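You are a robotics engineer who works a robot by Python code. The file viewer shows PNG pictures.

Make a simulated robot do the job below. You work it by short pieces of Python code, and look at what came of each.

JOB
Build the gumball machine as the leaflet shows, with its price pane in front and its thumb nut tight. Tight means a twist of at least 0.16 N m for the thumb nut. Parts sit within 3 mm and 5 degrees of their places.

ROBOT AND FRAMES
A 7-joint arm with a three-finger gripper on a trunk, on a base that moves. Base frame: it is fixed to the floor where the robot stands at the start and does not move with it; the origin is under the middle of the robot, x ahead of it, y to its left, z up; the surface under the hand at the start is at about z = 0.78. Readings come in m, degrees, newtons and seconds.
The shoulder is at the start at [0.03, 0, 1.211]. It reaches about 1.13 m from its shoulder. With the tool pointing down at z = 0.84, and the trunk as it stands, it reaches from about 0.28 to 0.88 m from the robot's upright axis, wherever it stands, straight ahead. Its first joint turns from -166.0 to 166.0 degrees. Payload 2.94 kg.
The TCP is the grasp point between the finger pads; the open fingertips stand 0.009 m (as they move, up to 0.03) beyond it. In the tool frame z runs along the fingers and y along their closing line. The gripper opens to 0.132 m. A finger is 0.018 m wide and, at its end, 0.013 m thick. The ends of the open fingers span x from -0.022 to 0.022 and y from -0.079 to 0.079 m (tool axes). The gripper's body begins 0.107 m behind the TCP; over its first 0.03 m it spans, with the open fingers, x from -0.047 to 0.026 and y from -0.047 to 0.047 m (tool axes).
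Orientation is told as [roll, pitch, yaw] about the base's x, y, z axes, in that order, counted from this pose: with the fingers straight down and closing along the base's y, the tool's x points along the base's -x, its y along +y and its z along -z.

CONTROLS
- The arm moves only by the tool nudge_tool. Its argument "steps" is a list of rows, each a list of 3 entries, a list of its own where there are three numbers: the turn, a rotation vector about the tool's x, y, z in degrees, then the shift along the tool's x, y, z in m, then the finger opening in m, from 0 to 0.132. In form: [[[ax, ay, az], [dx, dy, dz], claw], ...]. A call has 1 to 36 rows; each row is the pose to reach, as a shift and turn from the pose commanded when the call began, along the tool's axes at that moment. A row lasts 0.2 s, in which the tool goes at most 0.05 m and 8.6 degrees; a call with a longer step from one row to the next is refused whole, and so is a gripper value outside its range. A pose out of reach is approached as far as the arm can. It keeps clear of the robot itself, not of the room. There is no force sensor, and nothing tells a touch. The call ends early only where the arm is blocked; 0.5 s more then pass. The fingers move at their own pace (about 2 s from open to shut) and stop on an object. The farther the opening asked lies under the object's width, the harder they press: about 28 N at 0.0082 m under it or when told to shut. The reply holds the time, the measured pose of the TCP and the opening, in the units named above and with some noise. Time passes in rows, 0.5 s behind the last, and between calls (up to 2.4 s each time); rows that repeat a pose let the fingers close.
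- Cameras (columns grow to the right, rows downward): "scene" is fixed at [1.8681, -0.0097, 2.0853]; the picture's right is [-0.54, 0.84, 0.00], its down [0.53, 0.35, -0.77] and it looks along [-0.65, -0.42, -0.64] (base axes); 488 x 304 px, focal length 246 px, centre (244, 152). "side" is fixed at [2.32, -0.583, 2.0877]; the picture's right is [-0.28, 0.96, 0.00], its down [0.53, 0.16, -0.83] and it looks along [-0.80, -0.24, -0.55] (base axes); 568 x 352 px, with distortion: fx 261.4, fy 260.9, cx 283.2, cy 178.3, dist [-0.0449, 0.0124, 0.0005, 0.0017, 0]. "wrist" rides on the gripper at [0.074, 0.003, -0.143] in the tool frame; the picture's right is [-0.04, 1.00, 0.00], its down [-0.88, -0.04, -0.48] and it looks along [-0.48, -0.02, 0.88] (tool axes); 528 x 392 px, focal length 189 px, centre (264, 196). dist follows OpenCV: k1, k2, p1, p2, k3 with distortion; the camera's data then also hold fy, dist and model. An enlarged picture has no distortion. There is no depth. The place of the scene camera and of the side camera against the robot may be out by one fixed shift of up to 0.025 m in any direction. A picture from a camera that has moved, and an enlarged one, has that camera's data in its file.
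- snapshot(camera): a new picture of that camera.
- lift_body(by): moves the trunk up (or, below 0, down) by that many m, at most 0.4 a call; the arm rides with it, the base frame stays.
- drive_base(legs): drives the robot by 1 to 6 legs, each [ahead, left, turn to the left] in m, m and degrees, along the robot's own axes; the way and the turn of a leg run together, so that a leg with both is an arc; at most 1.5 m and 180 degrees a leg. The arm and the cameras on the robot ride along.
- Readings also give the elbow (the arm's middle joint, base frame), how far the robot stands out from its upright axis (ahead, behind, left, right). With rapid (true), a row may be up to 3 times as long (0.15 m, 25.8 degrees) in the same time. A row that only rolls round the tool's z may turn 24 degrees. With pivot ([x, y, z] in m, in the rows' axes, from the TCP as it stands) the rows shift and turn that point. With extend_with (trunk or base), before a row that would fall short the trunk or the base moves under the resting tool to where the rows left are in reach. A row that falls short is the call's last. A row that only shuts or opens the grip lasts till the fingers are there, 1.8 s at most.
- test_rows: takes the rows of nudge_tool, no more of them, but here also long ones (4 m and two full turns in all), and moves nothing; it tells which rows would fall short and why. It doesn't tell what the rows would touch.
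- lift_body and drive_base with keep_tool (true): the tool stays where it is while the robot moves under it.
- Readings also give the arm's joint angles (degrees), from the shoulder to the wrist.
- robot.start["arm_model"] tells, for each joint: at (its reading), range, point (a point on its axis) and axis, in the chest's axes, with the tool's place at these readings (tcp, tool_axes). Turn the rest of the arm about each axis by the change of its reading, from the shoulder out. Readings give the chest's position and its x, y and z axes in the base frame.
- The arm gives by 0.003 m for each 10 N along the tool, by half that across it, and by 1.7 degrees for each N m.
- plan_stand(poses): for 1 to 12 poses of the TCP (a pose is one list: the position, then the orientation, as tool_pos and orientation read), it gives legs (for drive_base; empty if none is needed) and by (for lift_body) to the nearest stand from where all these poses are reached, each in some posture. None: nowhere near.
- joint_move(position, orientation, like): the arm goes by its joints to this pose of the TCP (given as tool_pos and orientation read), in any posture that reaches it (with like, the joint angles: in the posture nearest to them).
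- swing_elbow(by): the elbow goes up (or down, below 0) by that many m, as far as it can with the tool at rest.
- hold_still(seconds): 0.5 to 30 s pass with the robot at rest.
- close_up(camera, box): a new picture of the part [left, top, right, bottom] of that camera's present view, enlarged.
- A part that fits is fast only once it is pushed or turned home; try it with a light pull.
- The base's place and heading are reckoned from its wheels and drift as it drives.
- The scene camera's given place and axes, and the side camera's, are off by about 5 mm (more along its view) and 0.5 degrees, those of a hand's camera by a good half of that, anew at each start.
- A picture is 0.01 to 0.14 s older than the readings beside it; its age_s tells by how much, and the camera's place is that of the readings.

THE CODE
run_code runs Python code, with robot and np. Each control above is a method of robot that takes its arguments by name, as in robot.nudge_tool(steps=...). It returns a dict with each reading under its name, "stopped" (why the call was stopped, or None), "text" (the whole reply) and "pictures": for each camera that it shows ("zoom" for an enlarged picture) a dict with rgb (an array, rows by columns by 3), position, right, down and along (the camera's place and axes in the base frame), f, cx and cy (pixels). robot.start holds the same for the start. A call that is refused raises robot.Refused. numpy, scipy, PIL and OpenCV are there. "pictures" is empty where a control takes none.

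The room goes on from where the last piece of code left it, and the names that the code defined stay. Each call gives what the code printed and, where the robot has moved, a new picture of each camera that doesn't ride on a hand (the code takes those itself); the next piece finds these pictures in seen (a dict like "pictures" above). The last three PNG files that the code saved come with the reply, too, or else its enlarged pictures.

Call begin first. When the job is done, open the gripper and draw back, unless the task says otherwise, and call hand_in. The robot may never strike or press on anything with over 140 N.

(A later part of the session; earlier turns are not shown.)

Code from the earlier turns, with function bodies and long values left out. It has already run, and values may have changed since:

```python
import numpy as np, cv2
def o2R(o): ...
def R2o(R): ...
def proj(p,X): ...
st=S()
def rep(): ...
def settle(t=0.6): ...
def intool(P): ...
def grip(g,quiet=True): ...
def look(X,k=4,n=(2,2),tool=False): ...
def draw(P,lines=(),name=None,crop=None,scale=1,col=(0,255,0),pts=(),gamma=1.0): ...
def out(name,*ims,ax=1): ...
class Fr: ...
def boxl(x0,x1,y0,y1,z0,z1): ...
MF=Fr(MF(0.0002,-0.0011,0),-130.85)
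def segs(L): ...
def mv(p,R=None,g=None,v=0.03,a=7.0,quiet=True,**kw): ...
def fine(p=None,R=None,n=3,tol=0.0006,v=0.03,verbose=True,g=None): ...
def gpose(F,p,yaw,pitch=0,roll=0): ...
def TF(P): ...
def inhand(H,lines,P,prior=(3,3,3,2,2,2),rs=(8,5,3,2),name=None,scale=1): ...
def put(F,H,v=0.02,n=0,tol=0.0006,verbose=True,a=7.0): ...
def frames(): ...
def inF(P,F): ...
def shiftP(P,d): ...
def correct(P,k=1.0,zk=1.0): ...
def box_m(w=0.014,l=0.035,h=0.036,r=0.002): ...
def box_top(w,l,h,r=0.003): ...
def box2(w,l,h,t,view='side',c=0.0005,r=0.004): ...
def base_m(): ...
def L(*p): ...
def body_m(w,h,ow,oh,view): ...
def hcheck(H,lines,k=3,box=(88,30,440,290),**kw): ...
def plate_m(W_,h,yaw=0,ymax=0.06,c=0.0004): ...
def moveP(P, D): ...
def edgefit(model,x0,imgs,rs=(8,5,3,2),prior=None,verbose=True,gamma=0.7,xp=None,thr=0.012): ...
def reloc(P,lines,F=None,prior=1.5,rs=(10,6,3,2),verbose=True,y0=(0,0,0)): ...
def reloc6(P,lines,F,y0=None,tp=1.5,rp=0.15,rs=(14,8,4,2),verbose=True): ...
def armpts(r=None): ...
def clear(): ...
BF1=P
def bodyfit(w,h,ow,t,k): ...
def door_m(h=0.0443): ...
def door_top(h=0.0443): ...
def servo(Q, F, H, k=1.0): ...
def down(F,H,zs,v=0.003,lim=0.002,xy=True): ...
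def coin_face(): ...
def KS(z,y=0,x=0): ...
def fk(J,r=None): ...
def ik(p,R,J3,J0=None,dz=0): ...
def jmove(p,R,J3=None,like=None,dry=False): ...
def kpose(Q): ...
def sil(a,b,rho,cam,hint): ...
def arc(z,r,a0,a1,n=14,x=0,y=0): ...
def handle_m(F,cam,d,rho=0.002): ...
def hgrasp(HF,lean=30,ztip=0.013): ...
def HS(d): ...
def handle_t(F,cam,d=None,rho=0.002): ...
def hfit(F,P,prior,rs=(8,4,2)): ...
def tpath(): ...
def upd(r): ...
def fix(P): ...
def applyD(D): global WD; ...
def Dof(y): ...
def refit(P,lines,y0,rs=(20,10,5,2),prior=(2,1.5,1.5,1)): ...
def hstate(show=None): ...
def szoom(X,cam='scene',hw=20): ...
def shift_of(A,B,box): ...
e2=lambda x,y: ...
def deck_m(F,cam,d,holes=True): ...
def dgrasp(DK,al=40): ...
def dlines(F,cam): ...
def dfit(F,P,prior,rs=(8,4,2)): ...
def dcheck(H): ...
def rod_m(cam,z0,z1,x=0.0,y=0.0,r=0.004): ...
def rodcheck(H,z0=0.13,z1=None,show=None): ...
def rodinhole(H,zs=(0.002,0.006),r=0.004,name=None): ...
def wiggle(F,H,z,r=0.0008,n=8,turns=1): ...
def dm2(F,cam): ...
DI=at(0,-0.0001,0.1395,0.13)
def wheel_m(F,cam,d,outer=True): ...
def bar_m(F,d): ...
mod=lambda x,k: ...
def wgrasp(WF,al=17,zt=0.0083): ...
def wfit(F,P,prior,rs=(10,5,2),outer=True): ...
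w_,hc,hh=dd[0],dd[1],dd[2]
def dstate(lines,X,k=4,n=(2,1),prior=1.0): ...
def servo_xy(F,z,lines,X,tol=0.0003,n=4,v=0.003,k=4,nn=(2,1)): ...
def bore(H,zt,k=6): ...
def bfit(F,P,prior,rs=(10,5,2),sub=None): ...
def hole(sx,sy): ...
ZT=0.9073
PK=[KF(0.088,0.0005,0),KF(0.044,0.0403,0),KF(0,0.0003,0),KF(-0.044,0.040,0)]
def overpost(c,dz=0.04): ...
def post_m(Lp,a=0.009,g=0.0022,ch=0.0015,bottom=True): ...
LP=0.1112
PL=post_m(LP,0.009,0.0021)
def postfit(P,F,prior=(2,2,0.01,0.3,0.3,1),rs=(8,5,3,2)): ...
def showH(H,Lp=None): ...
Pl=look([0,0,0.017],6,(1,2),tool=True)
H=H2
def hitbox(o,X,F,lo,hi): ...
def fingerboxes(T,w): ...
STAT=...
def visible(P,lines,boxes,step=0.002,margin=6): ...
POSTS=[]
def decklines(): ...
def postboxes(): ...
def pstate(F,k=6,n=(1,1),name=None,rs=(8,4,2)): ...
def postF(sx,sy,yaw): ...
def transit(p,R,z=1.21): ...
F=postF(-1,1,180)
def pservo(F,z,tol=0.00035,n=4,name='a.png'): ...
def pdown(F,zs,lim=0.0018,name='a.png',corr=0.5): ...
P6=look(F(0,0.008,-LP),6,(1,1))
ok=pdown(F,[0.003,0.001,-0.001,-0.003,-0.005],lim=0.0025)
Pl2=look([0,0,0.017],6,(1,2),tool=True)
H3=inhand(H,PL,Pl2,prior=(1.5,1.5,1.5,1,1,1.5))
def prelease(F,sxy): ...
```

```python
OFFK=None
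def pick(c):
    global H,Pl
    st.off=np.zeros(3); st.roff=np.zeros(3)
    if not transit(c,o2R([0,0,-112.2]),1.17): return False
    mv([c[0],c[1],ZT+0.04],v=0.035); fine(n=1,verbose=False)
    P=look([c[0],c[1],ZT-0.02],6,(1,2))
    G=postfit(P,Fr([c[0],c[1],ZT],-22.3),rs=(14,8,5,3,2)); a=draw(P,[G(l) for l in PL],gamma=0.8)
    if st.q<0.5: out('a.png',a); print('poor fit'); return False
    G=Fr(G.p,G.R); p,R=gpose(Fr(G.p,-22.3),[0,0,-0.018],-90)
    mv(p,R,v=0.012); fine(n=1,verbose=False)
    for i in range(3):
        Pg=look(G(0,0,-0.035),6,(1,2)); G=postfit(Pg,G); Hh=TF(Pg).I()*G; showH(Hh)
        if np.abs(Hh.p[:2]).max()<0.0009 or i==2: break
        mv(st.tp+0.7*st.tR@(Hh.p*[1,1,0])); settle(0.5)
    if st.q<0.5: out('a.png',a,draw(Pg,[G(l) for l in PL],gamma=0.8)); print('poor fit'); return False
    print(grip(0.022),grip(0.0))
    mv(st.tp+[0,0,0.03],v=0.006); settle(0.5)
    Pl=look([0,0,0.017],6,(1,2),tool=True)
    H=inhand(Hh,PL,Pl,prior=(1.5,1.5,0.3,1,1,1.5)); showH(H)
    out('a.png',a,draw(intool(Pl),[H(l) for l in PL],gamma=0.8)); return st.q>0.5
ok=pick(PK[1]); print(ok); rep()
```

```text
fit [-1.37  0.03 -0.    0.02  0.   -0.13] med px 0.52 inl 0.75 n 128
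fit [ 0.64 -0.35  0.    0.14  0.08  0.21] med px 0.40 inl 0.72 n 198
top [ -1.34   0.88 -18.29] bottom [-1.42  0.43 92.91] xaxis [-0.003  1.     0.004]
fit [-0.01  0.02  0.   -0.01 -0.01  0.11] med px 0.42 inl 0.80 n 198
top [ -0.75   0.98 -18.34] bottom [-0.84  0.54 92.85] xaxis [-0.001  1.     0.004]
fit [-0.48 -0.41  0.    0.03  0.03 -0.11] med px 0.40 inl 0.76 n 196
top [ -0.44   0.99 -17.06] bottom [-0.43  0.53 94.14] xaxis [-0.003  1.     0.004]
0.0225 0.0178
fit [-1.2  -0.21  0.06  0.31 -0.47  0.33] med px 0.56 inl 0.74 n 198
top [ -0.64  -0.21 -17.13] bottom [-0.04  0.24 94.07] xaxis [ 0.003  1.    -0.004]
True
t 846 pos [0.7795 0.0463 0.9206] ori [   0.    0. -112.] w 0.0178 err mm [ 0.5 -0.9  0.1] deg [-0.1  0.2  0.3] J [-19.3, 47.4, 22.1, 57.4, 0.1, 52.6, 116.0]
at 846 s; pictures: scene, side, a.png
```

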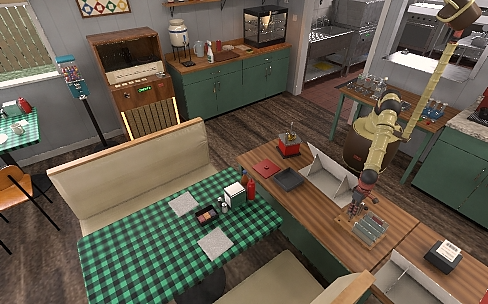

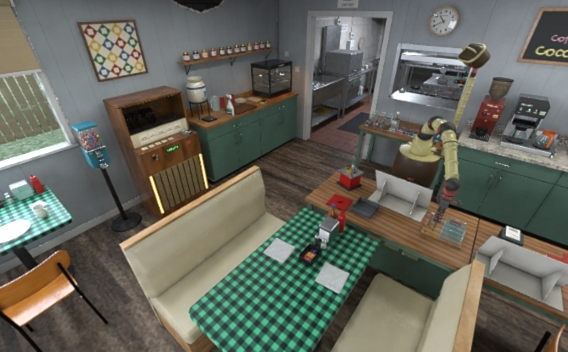

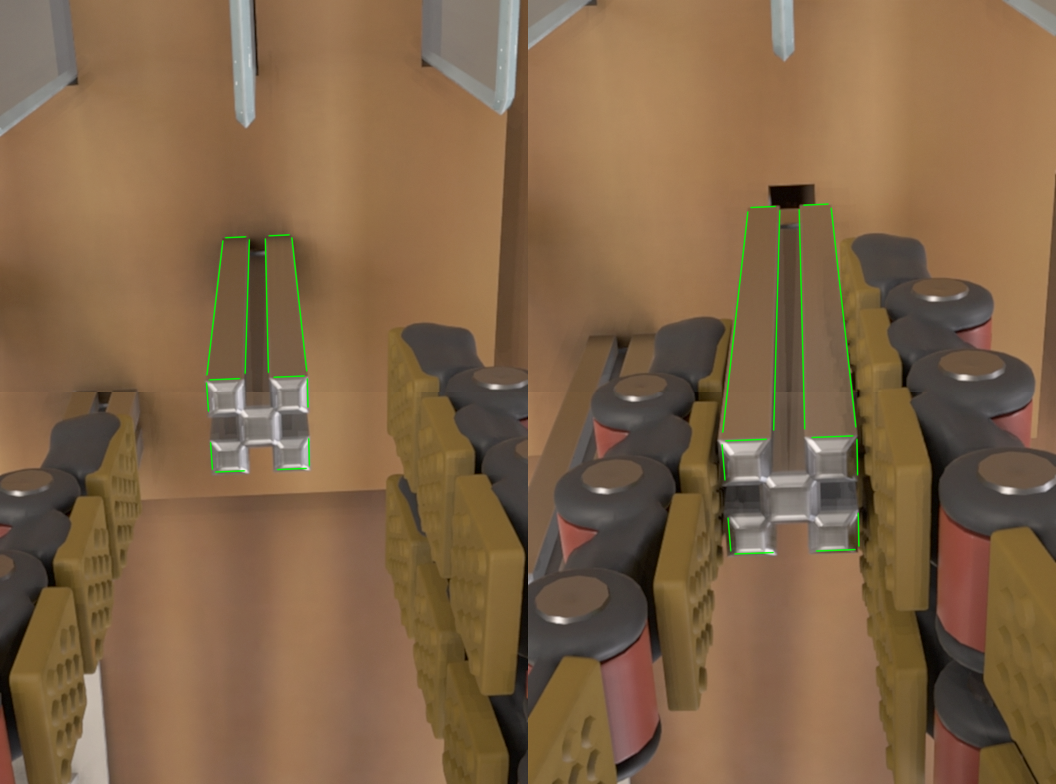

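```python
def hover(F):
    T=F*Fr([0,0,0.035],0)*H.I()
    if not transit(T.p,T.R): return False
    put(F*Fr([0,0,0.035],0),H,v=0.025,n=1,verbose=False); clear()
    Q,b=pstate(F,4,(2,2),'b.png',rs=(10,6,3,2))
    if st.q<0.5: return False
    st.off=st.off-0.7*(F.R@(b-[0,0,0.035]))
    Q,ok=pservo(F,0.017,tol=0.0005,n=3); return st.q>0.5
F=postF(1,1,180)
if hover(F): ok=pdown(F,[0.014,0.012,0.010,0.008,0.005,0.002]); print(ok)
```

```text
arm axis clearance: rod 0.195 leaflet 0.362 elbow [ 0.178 -0.313  1.493] wrist [ 0.342 -0.651  1.319] chest z 1.2181
inl 0.97 tip err(post frame) [-0.78 -0.06 36.05] rot [-0.15  0.08  0.02] reloc [ 0.3 -0.7  1. ]
inl 1.00 tip err(post frame) [-0.25  0.72 16.6 ] rot [-0.07  0.05  0.01] reloc [ 0.4 -0.6  0.5]
inl 1.00 tip err(post frame) [-0.58  0.05 17.32] rot [-0.1   0.06 -0.1 ] reloc [1.1 0.1 0.8]
inl 1.00 tip err(post frame) [ 0.35 -0.1  17.17] rot [-0.07  0.1  -0.01] reloc [-0.7 -0.3  0.5]
inl 1.00 tip err(post frame) [ 0.38 -0.25 13.86] rot [-0.03  0.1  -0.03] reloc [-0.2 -1.   1.2]
   z 0.0140 lag vis -0.1 read -1.8
inl 1.00 tip err(post frame) [ 0.36  0.4  12.14] rot [-0.06  0.05 -0.02] reloc [ 0.3 -0.9  0.7]
   z 0.0120 lag vis 0.1 read -0.5
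inl 1.00 tip err(post frame) [ 0.1  -0.   10.23] rot [-0.05  0.04 -0.02] reloc [ 0.2 -0.6  1.3]
   z 0.0100 lag vis 0.2 read -1.1
inl 1.00 tip err(post frame) [ 0.03 -0.34  8.74] rot [-0.17  0.06  0.03] reloc [-0.1 -0.6  0.9]
   z 0.0080 lag vis 0.7 read -0.1
inl 1.00 tip err(post frame) [0.1  0.13 5.56] rot [ 0.19 -0.09  0.04] reloc [ 0.5 -0.6  1.1]
   z 0.0050 lag vis 0.6 read -0.1
inl 1.00 tip err(post frame) [0.1  0.17 2.94] rot [ 0.1  -0.16  0.04] reloc [-0.1 -0.   1.4]
   z 0.0020 lag vis 0.9 read -0.7
True
at 864 s; pictures: scene, side, b.png, a.png
```

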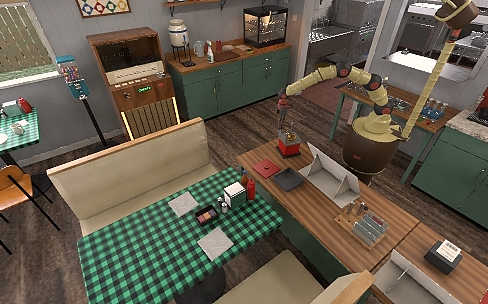

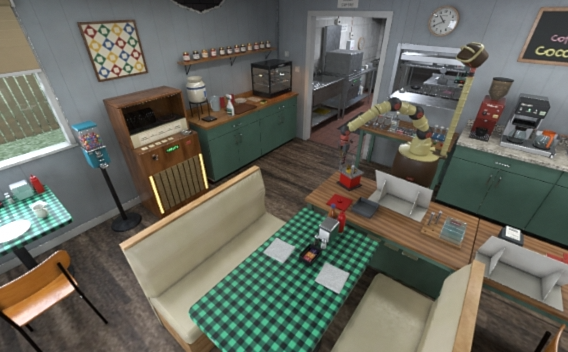

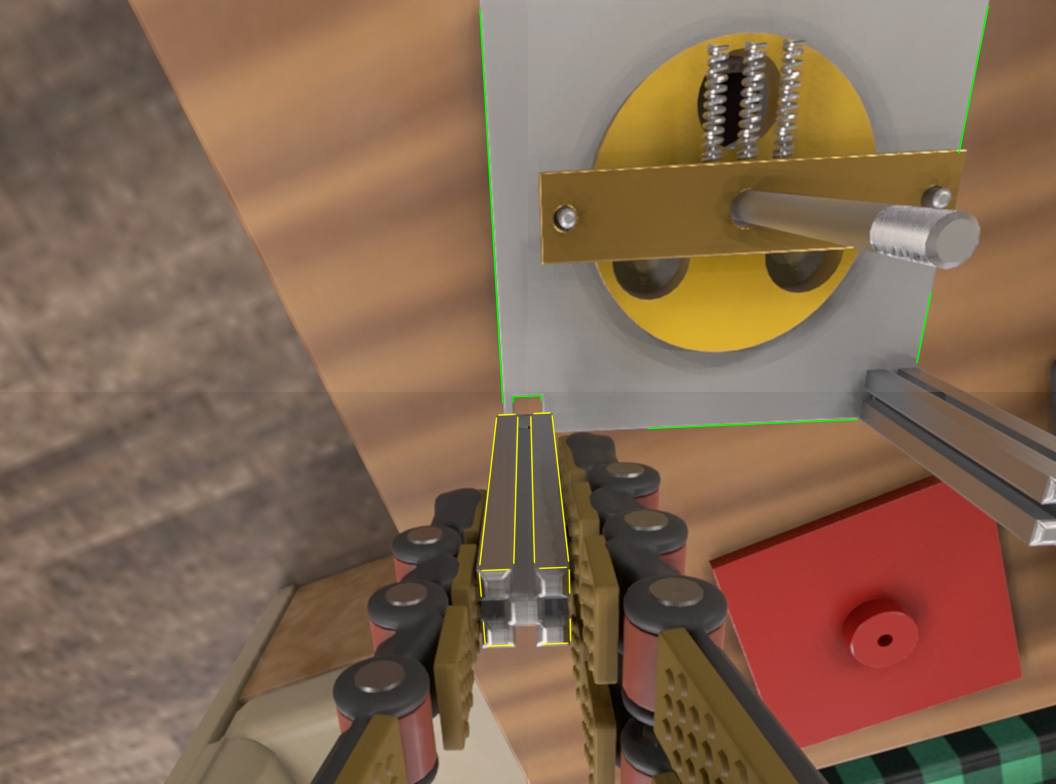

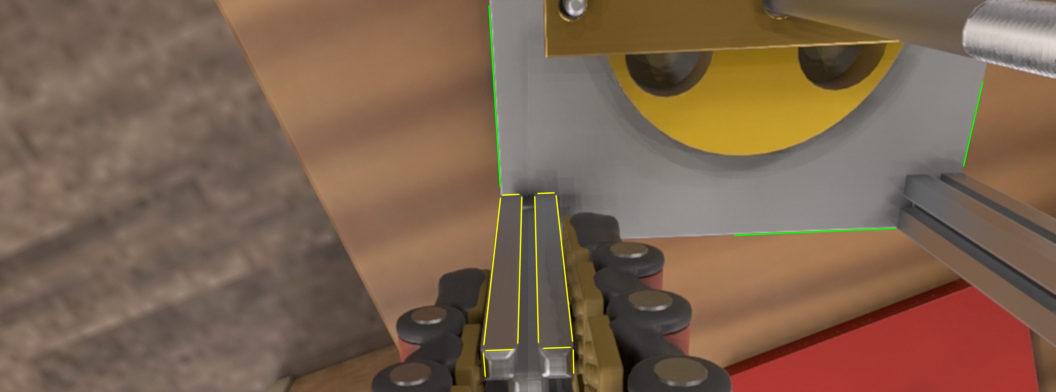

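```python
ok=pdown(F,[0.0,-0.002,-0.004],lim=0.0025)
Q=prelease(F,(1,1))
```

```text
inl 1.00 tip err(post frame) [0.07 0.18 0.78] rot [ 0.07 -0.08  0.08] reloc [ 0.2 -1.5  0.3]
   z 0.0000 lag vis 0.8 read 0.8
inl 1.00 tip err(post frame) [ 0.12  0.08 -1.85] rot [ 0.08 -0.2   0.11] reloc [-0.3 -1.1  0.4]
   z -0.0020 lag vis 0.1 read -0.3
inl 1.00 tip err(post frame) [ 0.02  0.18 -3.12] rot [ 0.07 -0.24  0.04] reloc [-0.8 -1.8  1.6]
   z -0.0040 lag vis 0.9 read -0.7
fit [ 0.32 -0.68  1.69] med px 0.16 inl 0.99 n 100
fit [ 0.03  0.38 -0.1   0.12 -0.07 -0.47] med px 0.23 inl 0.97 n 86
top [ 0.   0.4 -0.1] base [ 0.2  0.6 -0.1]
at 871 s; pictures: scene, side, a.png
```

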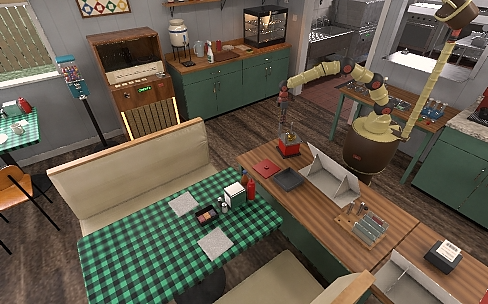

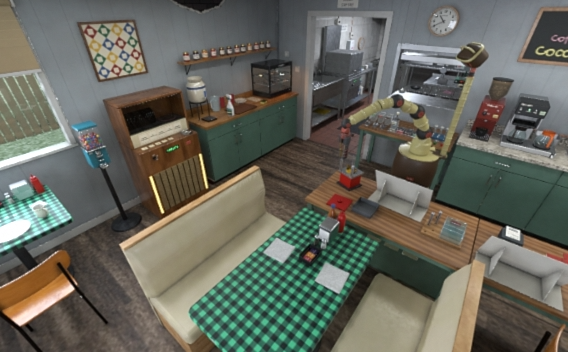

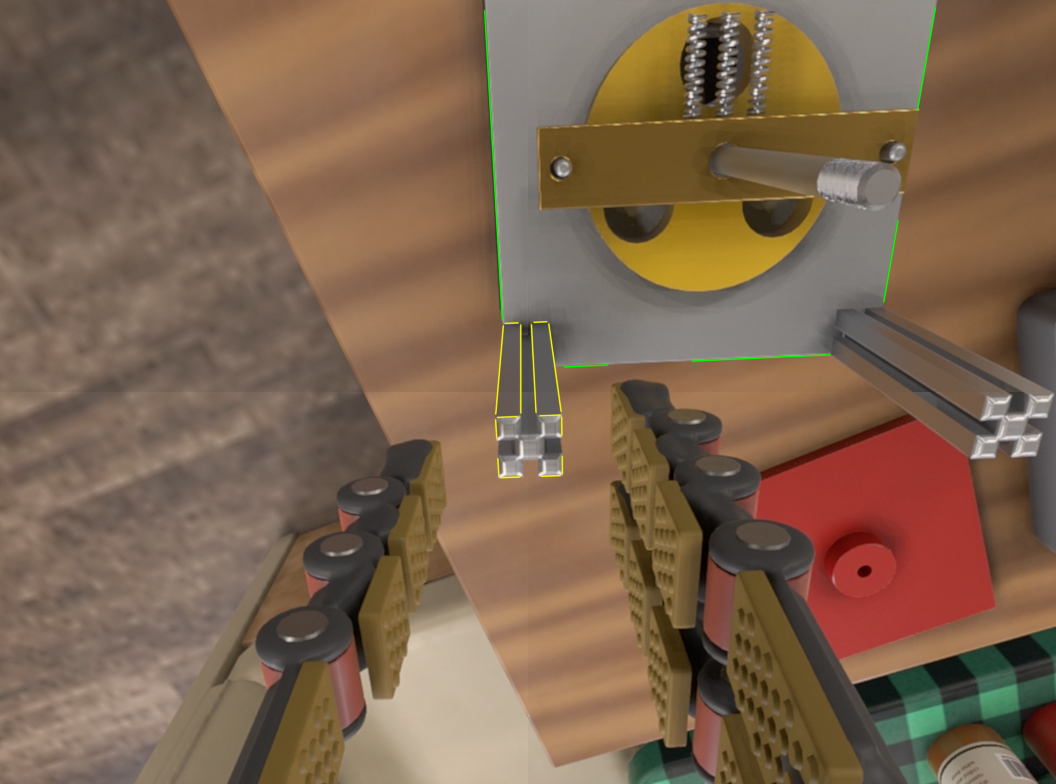

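```python
ok=pick(PK[2]); print(ok); rep(); clear()
```

```text
fit [-1.26  0.25  0.    0.05 -0.09 -0.11] med px 0.53 inl 0.77 n 128
fit [ 0.19 -1.68  0.    0.13 -0.03 -0.03] med px 0.63 inl 0.73 n 194
top [ -0.3    0.52 -17.89] bottom [-0.26  0.27 93.31] xaxis [0.003 1.    0.002]
0.0222 0.0181
fit [-1.08 -0.67  0.13  0.17 -0.56 -0.25] med px 0.62 inl 0.75 n 198
top [ -0.98  -0.56 -18.02] bottom [-0.62  0.28 93.18] xaxis [-0.001  1.    -0.008]
True
t 889 pos [0.7222 0.0269 0.9199] ori [   0.3   -0.1 -112.7] w 0.0181 err mm [-0.9 -1.7 -0.1] deg [-0.5 -0.1 -0. ] J [-18.0, 38.1, 27.9, 67.6, 0.0, 45.9, 115.4]
arm axis clearance: rod 0.650 leaflet 0.105 elbow [0.395 0.015 1.446] wrist [0.721 0.03  1.19 ] chest z 1.2184
at 889 s; pictures: scene, side, a.png
```

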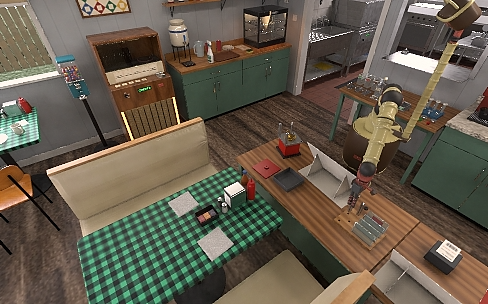

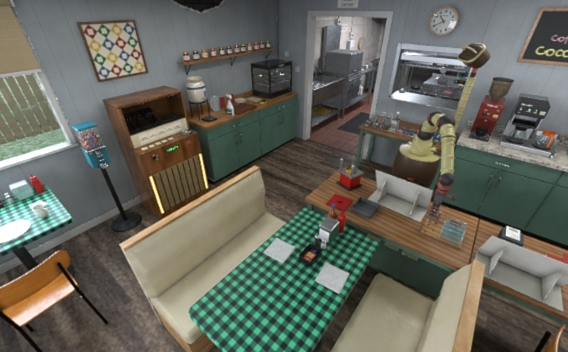

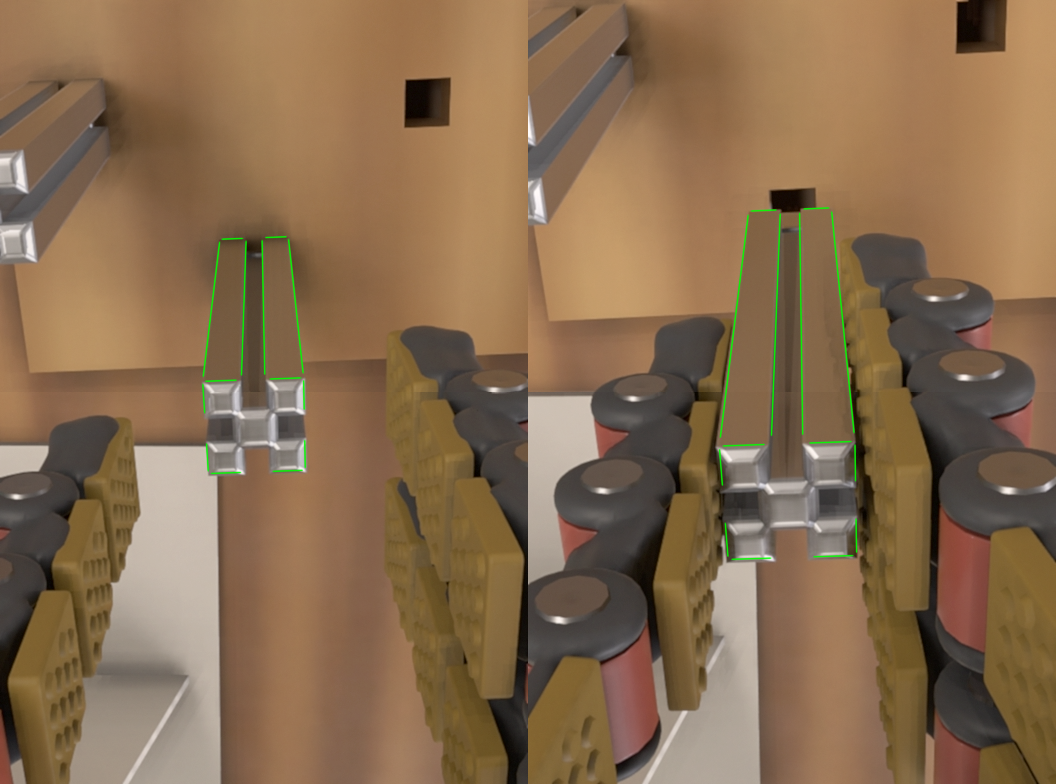

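```python
F=postF(1,-1,180)
if hover(F): ok=pdown(F,[0.014,0.012,0.010,0.008,0.005,0.002]); print(ok)
```

```text
arm axis clearance: rod 0.199 leaflet 0.358 elbow [ 0.121 -0.246  1.558] wrist [ 0.242 -0.562  1.318] chest z 1.2185
inl 0.98 tip err(post frame) [ 0.34  2.79 35.02] rot [ 0.32  0.11 -0.28] reloc [ 0.  -1.2  0.4]
inl 0.99 tip err(post frame) [-1.03 -0.43 17.93] rot [-0.03  0.23  0.15] reloc [ 0.5 -0.9  1.1]
inl 0.95 tip err(post frame) [-0.   -0.66 17.75] rot [-0.11  0.24  0.2 ] reloc [-0.2 -0.3  0.7]
inl 1.00 tip err(post frame) [-0.61 -0.2  16.1 ] rot [0.01 0.15 0.28] reloc [-0.5 -1.5  0.1]
inl 0.97 tip err(post frame) [ 0.29  0.21 14.23] rot [0.03 0.15 0.21] reloc [-0.4 -1.3 -0. ]
   z 0.0140 lag vis 0.2 read -0.1
inl 0.99 tip err(post frame) [ 0.13 -0.17 12.93] rot [0.03 0.17 0.21] reloc [ 0.1 -0.8  0.1]
   z 0.0120 lag vis 0.9 read 0.0
inl 0.96 tip err(post frame) [ 0.41 -0.04  9.03] rot [-0.    0.15  0.15] reloc [ 0.2 -0.7  0.1]
   z 0.0100 lag vis -1.0 read -0.9
inl 0.95 tip err(post frame) [0.26 0.11 8.53] rot [-0.13  0.19  0.16] reloc [ 0.6 -0.2  0.2]
   z 0.0080 lag vis 0.5 read 0.5
inl 0.96 tip err(post frame) [-0.06 -0.24  6.65] rot [-0.31  0.21  0.13] reloc [ 0.2 -0.5  0. ]
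   z 0.0050 lag vis 1.7 read 1.7
inl 1.00 tip err(post frame) [ 0.01 -0.39  2.86] rot [-0.23  0.26  0.19] reloc [-0.6 -1.4 -0.1]
   z 0.0020 lag vis 0.9 read 0.5
True
at 906 s; pictures: scene, side, b.png, a.png
```

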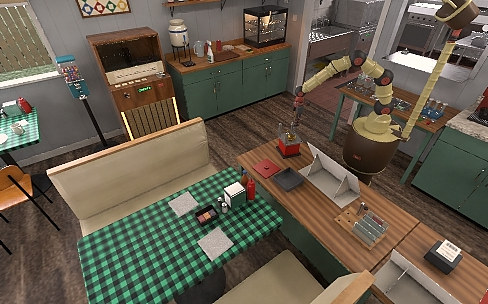

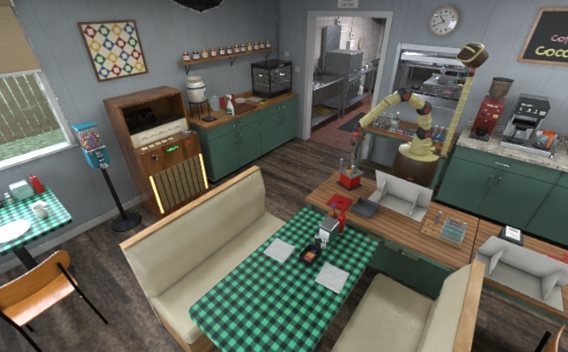

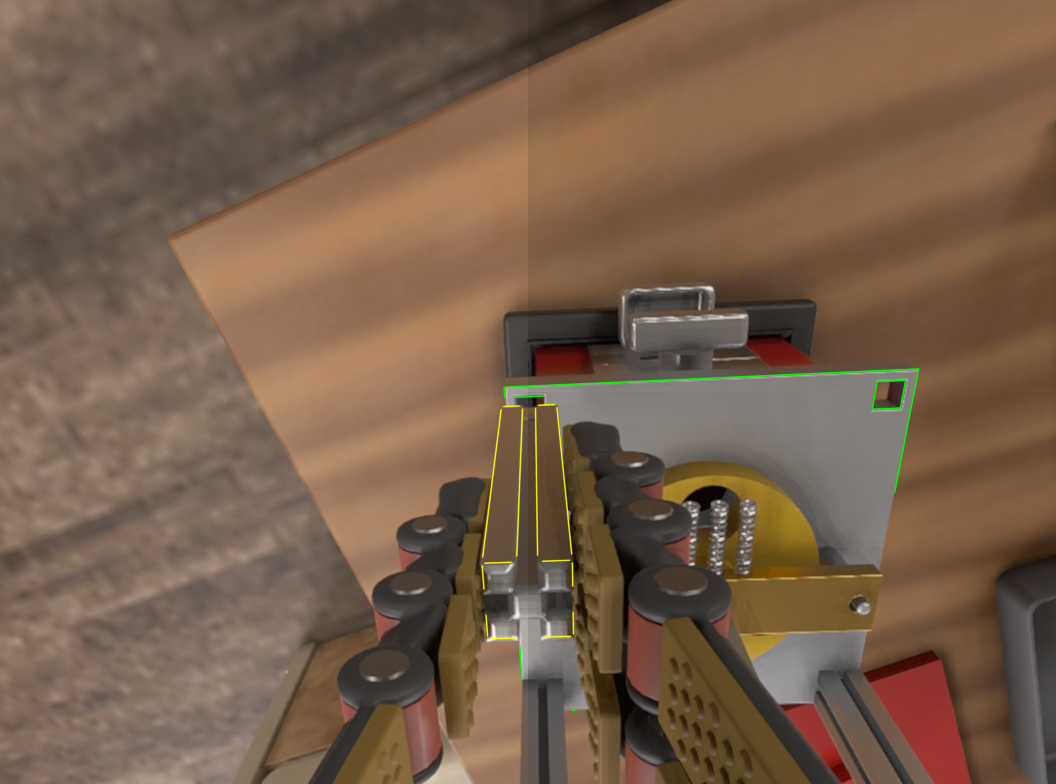

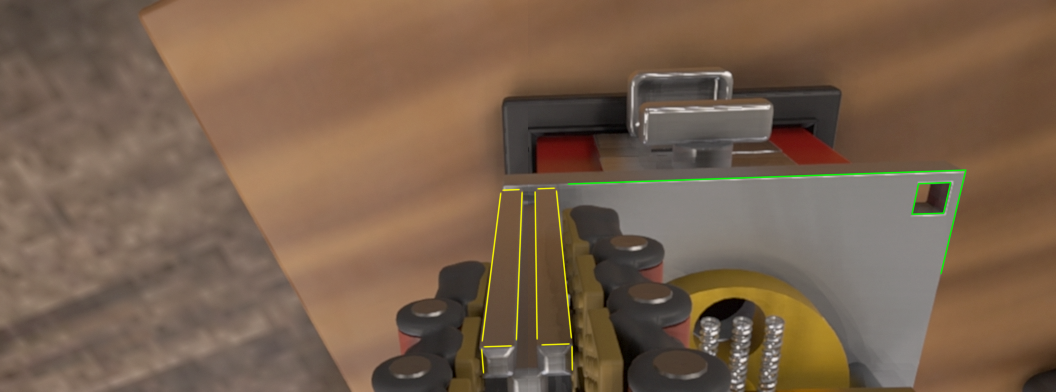

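```python
ok=pdown(F,[0.0,-0.002,-0.004],lim=0.0025)
Pl2=look([0,0,0.017],6,(1,2),tool=True); H3=inhand(H,PL,Pl2,prior=(0.3,1.5,2.5,0.3,1,1.5)); showH(H); showH(H3)
Q=prelease(F,(1,-1))
```

```text
inl 1.00 tip err(post frame) [-0.05 -0.36  1.02] rot [-0.27  0.22  0.21] reloc [-0.  -0.7 -0. ]
   z 0.0000 lag vis 1.0 read 1.1
inl 1.00 tip err(post frame) [-0.07 -0.33 -0.91] rot [-0.33  0.22  0.19] reloc [-0.3 -0.6 -0.2]
   z -0.0020 lag vis 1.1 read 2.0
inl 1.00 tip err(post frame) [-0.05 -0.31 -2.82] rot [-0.41  0.21  0.17] reloc [-0.2 -0.1 -0.3]
   z -0.0040 lag vis 1.2 read 0.2
fit [-0.03  1.04  2.11 -0.17 -0.17  0.04] med px 0.57 inl 0.71 n 200
top [ -0.98  -0.56 -18.02] bottom [-0.62  0.28 93.18] xaxis [-0.001  1.    -0.008]
top [  0.06  -0.6  -20.13] bottom [ 0.09  0.57 91.07] xaxis [-0.     1.    -0.011]
fit [ 0.67 -0.78  0.18] med px 0.23 inl 1.00 n 107
fit [ 0.09  0.21 -0.19  0.02 -0.06  0.08] med px 0.24 inl 0.80 n 88
top [ 0.1  0.2 -0.2] base [ 0.2  0.2 -0.2]
at 913 s; pictures: scene, side, a.png
```

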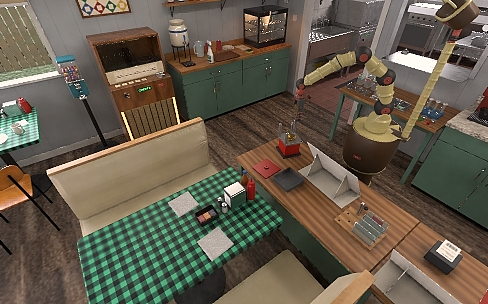

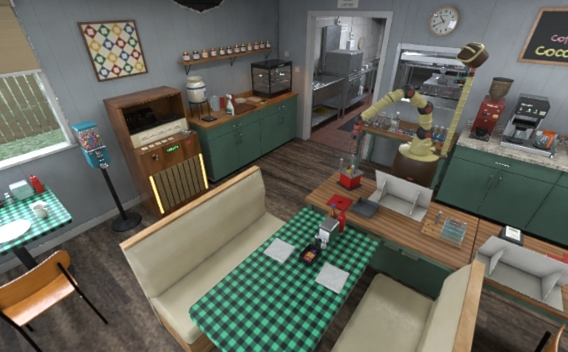

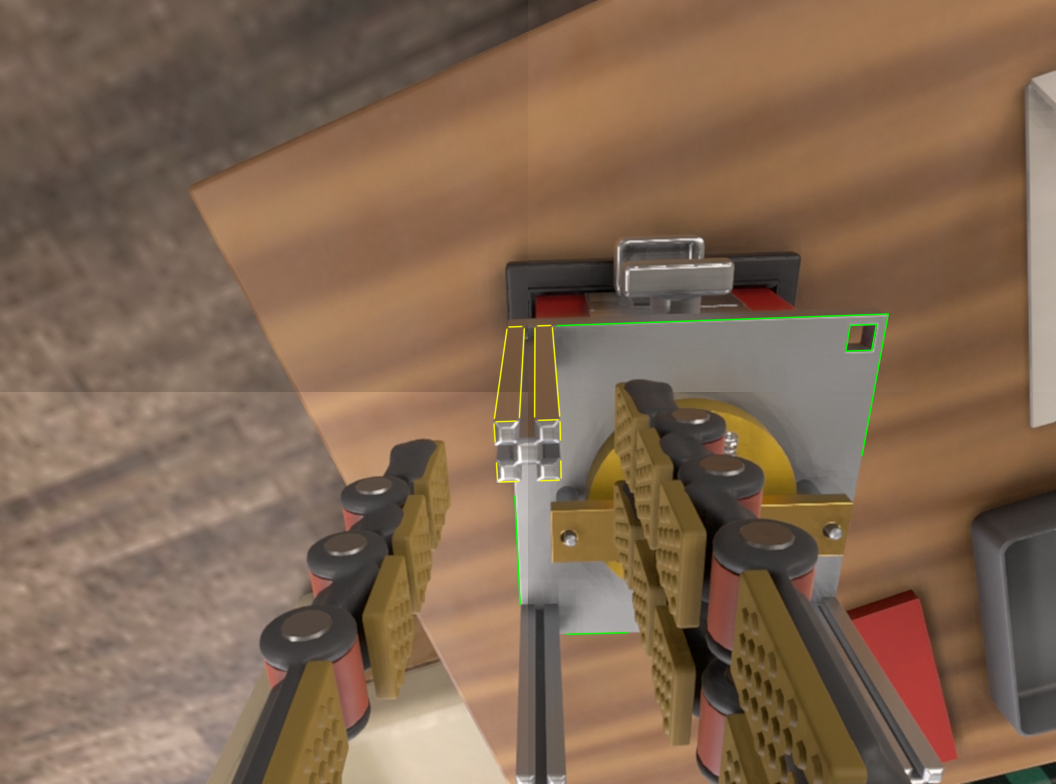

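```python
ok=pick(PK[3]); print(ok); rep(); clear()
```

```text
fit [-1.09  0.46  0.    0.22 -0.11 -0.03] med px 0.46 inl 0.81 n 129
fit [ 0.06 -0.71  0.    0.1   0.15  0.28] med px 0.61 inl 0.68 n 199
top [ -0.57   0.61 -18.34] bottom [ 0.09  1.39 92.86] xaxis [ 0.01   1.    -0.007]
0.0225 0.0179
fit [-1.34  0.41  0.01 -0.23 -0.26 -0.59] med px 0.69 inl 0.70 n 202
top [ -0.17  -0.74 -18.34] bottom [ 0.04  0.55 92.85] xaxis [-0.001  1.    -0.012]
True
t 931 pos [0.6987 0.0792 0.9196] ori [  -0.3    0.4 -112.7] w 0.0179 err mm [ 1.7 -1.5 -1.1] deg [ 0.1  0.1 -0.1] J [-22.4, 35.2, 29.7, 70.7, 0.6, 44.1, 119.4]
arm axis clearance: rod 0.652 leaflet 0.120 elbow [0.383 0.041 1.457] wrist [0.698 0.08  1.189] chest z 1.2181
at 931 s; pictures: scene, side, a.png
```

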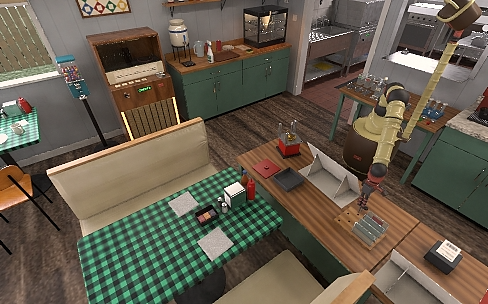

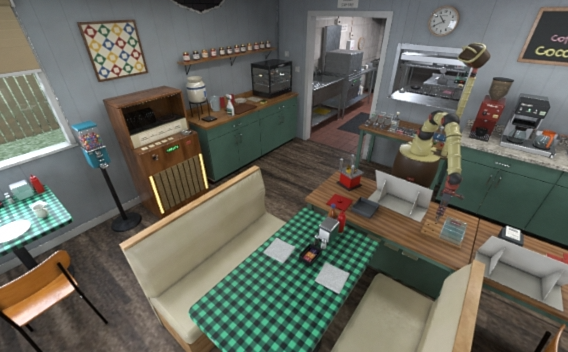

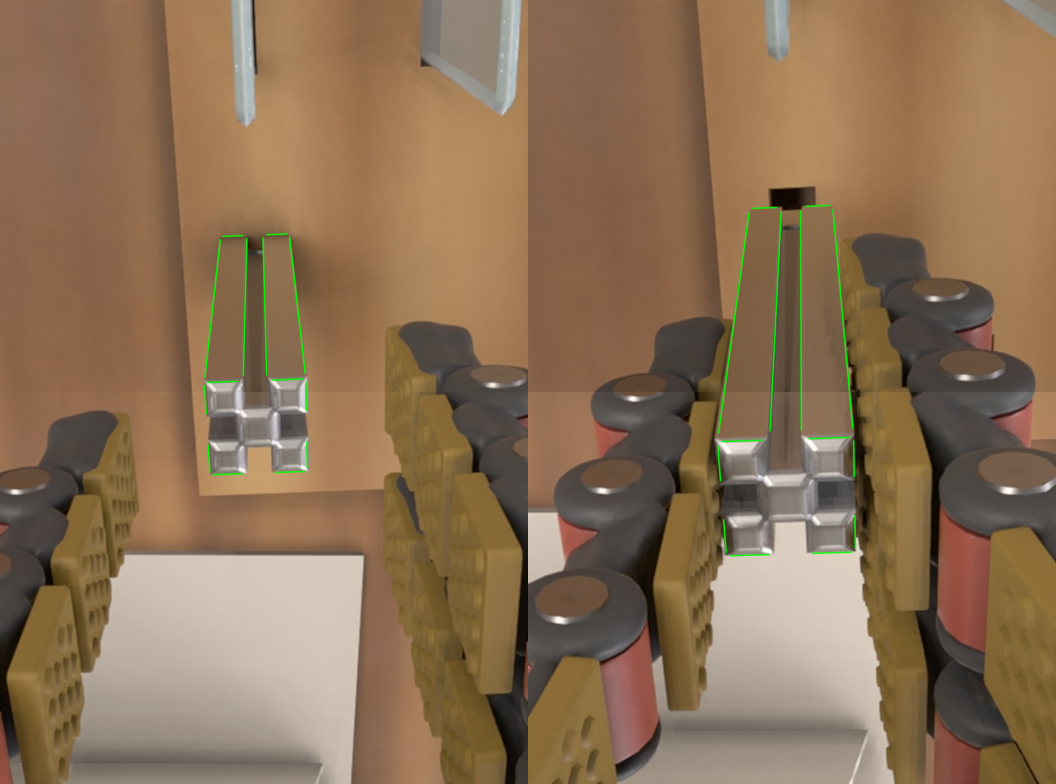

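```python
F=postF(-1,-1,180)
if hover(F): ok=pdown(F,[0.014,0.012,0.010,0.008,0.005,0.002]); print(ok)
```

```text
arm axis clearance: rod 0.200 leaflet 0.263 elbow [ 0.153 -0.193  1.577] wrist [ 0.331 -0.465  1.319] chest z 1.219
inl 0.76 tip err(post frame) [ 0.77  0.56 35.26] rot [ 0.29 -0.12  0.14] reloc [1.1 0.1 0.5]
inl 1.00 tip err(post frame) [ 0.45  0.34 16.95] rot [ 0.33 -0.16  0.22] reloc [ 0.3  0.4 -0. ]
inl 0.98 tip err(post frame) [ 0.5   0.76 16.98] rot [ 0.33 -0.16  0.22] reloc [ 0.3  0.5 -0.1]
inl 0.96 tip err(post frame) [-0.79  0.41 17.01] rot [ 0.3  -0.19  0.14] reloc [-0.  -0.1  0.1]
inl 1.00 tip err(post frame) [-0.21 -0.28 13.4 ] rot [ 0.36 -0.15  0.12] reloc [ 0.4 -0.  -0. ]
   z 0.0140 lag vis -0.6 read -0.9
inl 0.96 tip err(post frame) [-0.24 -0.76 11.37] rot [ 0.35 -0.13  0.09] reloc [ 0.7 -0.1 -0. ]
   z 0.0120 lag vis -0.6 read -0.8
inl 1.00 tip err(post frame) [-0.4   0.19  9.08] rot [ 0.32 -0.12  0.2 ] reloc [-0.   0.1  0. ]
   z 0.0100 lag vis -0.9 read -1.5
inl 1.00 tip err(post frame) [-0.71 -0.45  6.54] rot [ 0.29 -0.17  0.18] reloc [-0.3 -0.9  0.4]
   z 0.0080 lag vis -1.5 read -2.2
inl 0.98 tip err(post frame) [-0.47 -0.8   3.17] rot [0.42 0.06 0.24] reloc [ 0.3  0.1 -0.2]
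   z 0.0050 lag vis -1.8 read -2.2
inl 0.98 tip err(post frame) [-0.06 -0.32  1.64] rot [ 0.19 -0.05  0.18] reloc [ 0.8 -0.4 -0.3]
   z 0.0020 lag vis -0.4 read 0.0
True
at 947 s; pictures: scene, side, b.png, a.png
```

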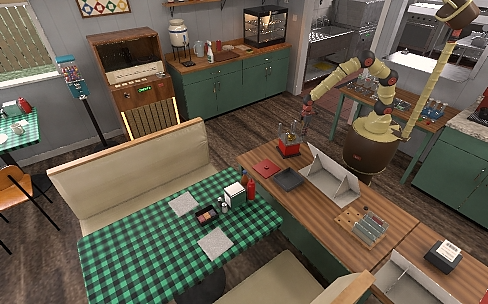

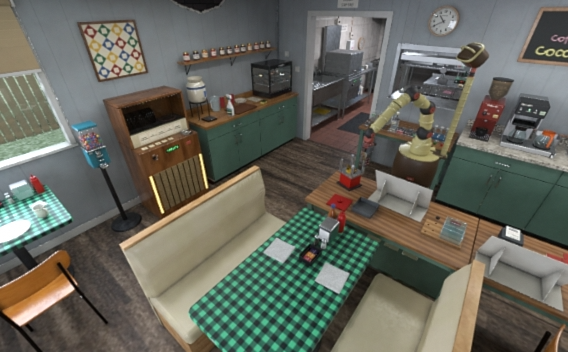

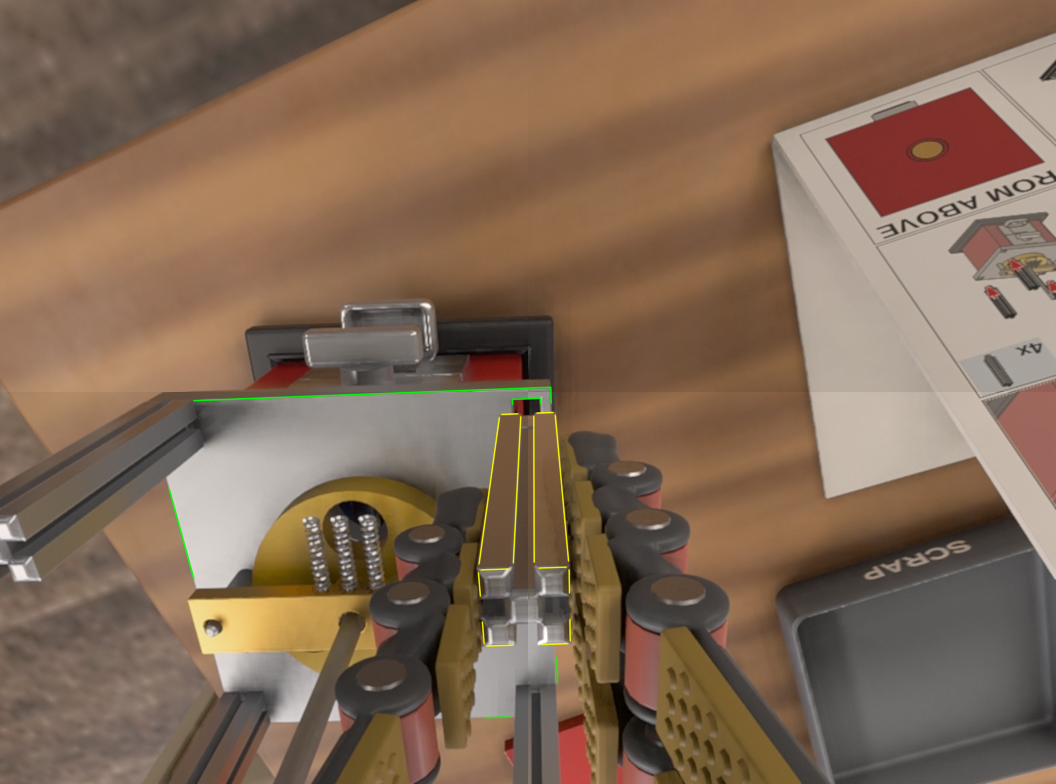

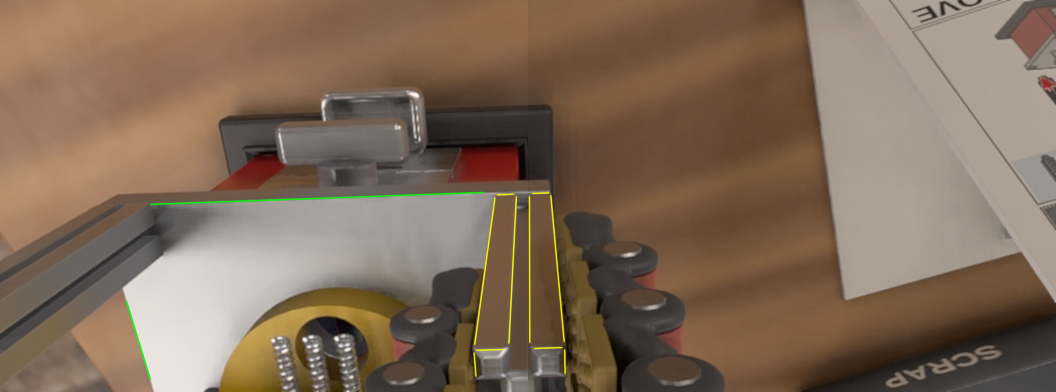

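```python
ok=pdown(F,[0.0,-0.002,-0.004,-0.0055],lim=0.0022)
Q=prelease(F,(-1,-1))
mv(st.tp+[0,0,0.06],v=0.03)
for nm in ('PA','PB'):
    P=globals()[nm]; print(nm,MF.inv(P['Tp']),R2o(P['TR']),P['J'])
P=BF1; print(MF.inv(P['Tp']),R2o(P['TR']),P['J'])
```

```text
inl 1.00 tip err(post frame) [-0.33 -0.39 -0.69] rot [ 0.17 -0.06  0.18] reloc [-0.4  0.1  0.2]
   z 0.0000 lag vis -0.7 read -1.1
inl 0.96 tip err(post frame) [-0.12 -0.26 -2.51] rot [ 0.17 -0.07  0.18] reloc [ 0.2 -0.1 -0.1]
   z -0.0020 lag vis -0.5 read -0.3
inl 1.00 tip err(post frame) [-0.11 -0.28 -2.56] rot [ 0.16 -0.08  0.18] reloc [ 0.2 -0.1 -0.1]
   z -0.0040 lag vis 1.4 read 1.7
inl 0.98 tip err(post frame) [-0.09 -0.26 -2.55] rot [ 0.17 -0.11  0.18] reloc [ 0.2 -0.1 -0.1]
   z -0.0055 lag vis 2.9 read 3.2
fit [ 1.19 -0.13  1.05] med px 0.20 inl 1.00 n 86
fit [ 0.59 -0.02  0.03  0.14  0.02  0.09] med px 0.29 inl 0.83 n 86
top [ 0.6 -0.   0. ] base [0.6 0.2 0. ]
PA [-0.0013 -0.1198  0.2804] [ -0.0095 -10.1074 -40.977 ] [52.4, -1.3, 20.3, 103.4, 6.0, 48.7, -30.3]
PB [0.1202 0.0015 0.278 ] [ -0.1982 -10.1628  49.0459] [58.5, 31.3, 11.6, 65.3, 8.9, 77.0, -125.1]
[-0.0002 -0.0547  0.1576] [  0.2115 -29.3526 -40.7164] [69.4, -1.5, 37.8, 101.2, 41.6, 21.0, -65.2]
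at 955 s; pictures: scene, side, a.png
```

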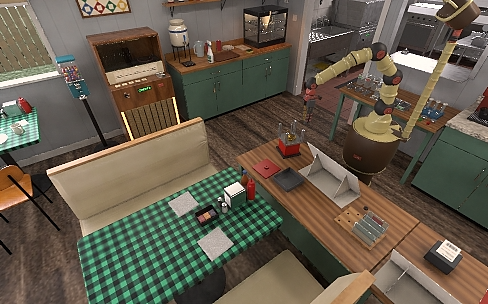

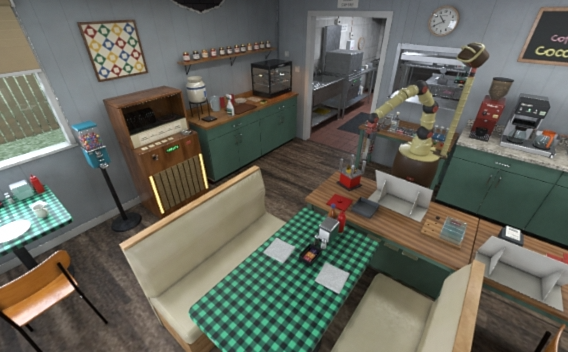

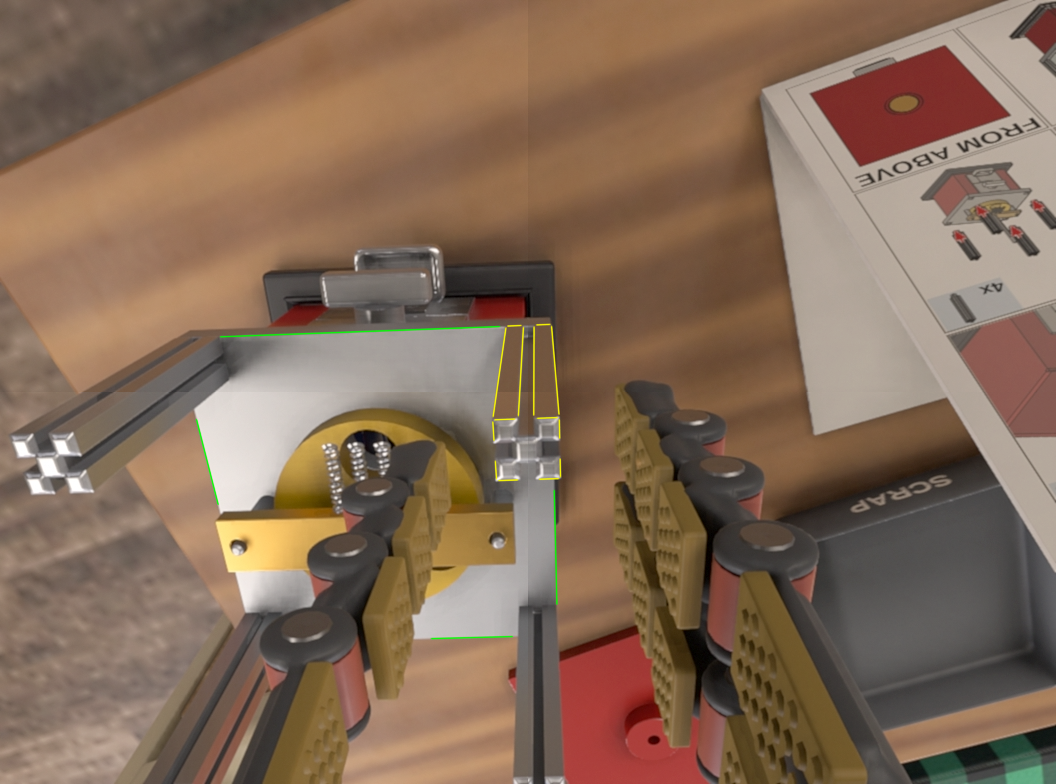

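```python
st.off=np.zeros(3); st.roff=np.zeros(3)
mv(MF(0.13,-0.02,0.36),[0,0,49.15],g=0.10,v=0.035)
mv(MF(0.13,0,0.25),[0,-20,49.15],v=0.03); settle(0.6); rep(); clear()
VR=look(MF(0,0,0.19),4,(2,2))
def allposts(): 
    o=[]
    for sx,sy in POSTS:
        for l in boxl(sx*hc-.009,sx*hc+.009,sy*hc-.009,sy*hc+.009,0,LP-.0015): o+=segs(DI(l))
    return o
ln=visible(VR,decklines(),fingerboxes(TF(VR),st.w)+STAT+postboxes()); VR=reloc(VR,ln,rs=(8,4,2))
draw(VR,ln+[(l,(255,255,0)) for l in allposts()],'a.png',gamma=0.8)
ims=[]
for sx,sy in POSTS:
    P=look(DI(sx*hc,sy*hc,0.005),6,(1,1)); u,v=proj(P,DI(sx*hc,sy*hc,0.005)); ims.append(draw(P,crop=(u-60,v-70,u+60,v+70),scale=3,gamma=0.7))
out('b.png',*ims)
```

```text
t 960 pos [ 0.2524 -0.6629  1.0296] ori [  0.  -19.9  48.9] w 0.1001 err mm [-0.8 -1.7 -0.4] deg [-0.1  0.1 -0.2] J [62.0, 40.3, 20.1, 60.4, 16.8, 71.7, -133.3]
arm axis clearance: rod 0.244 leaflet 0.458 elbow [ 0.11  -0.363  1.462] wrist [ 0.193 -0.729  1.286] chest z 1.2175
fit [ 0.66 -0.65  0.11] med px 0.25 inl 0.97 n 65
at 960 s; pictures: scene, side, a.png, b.png
```

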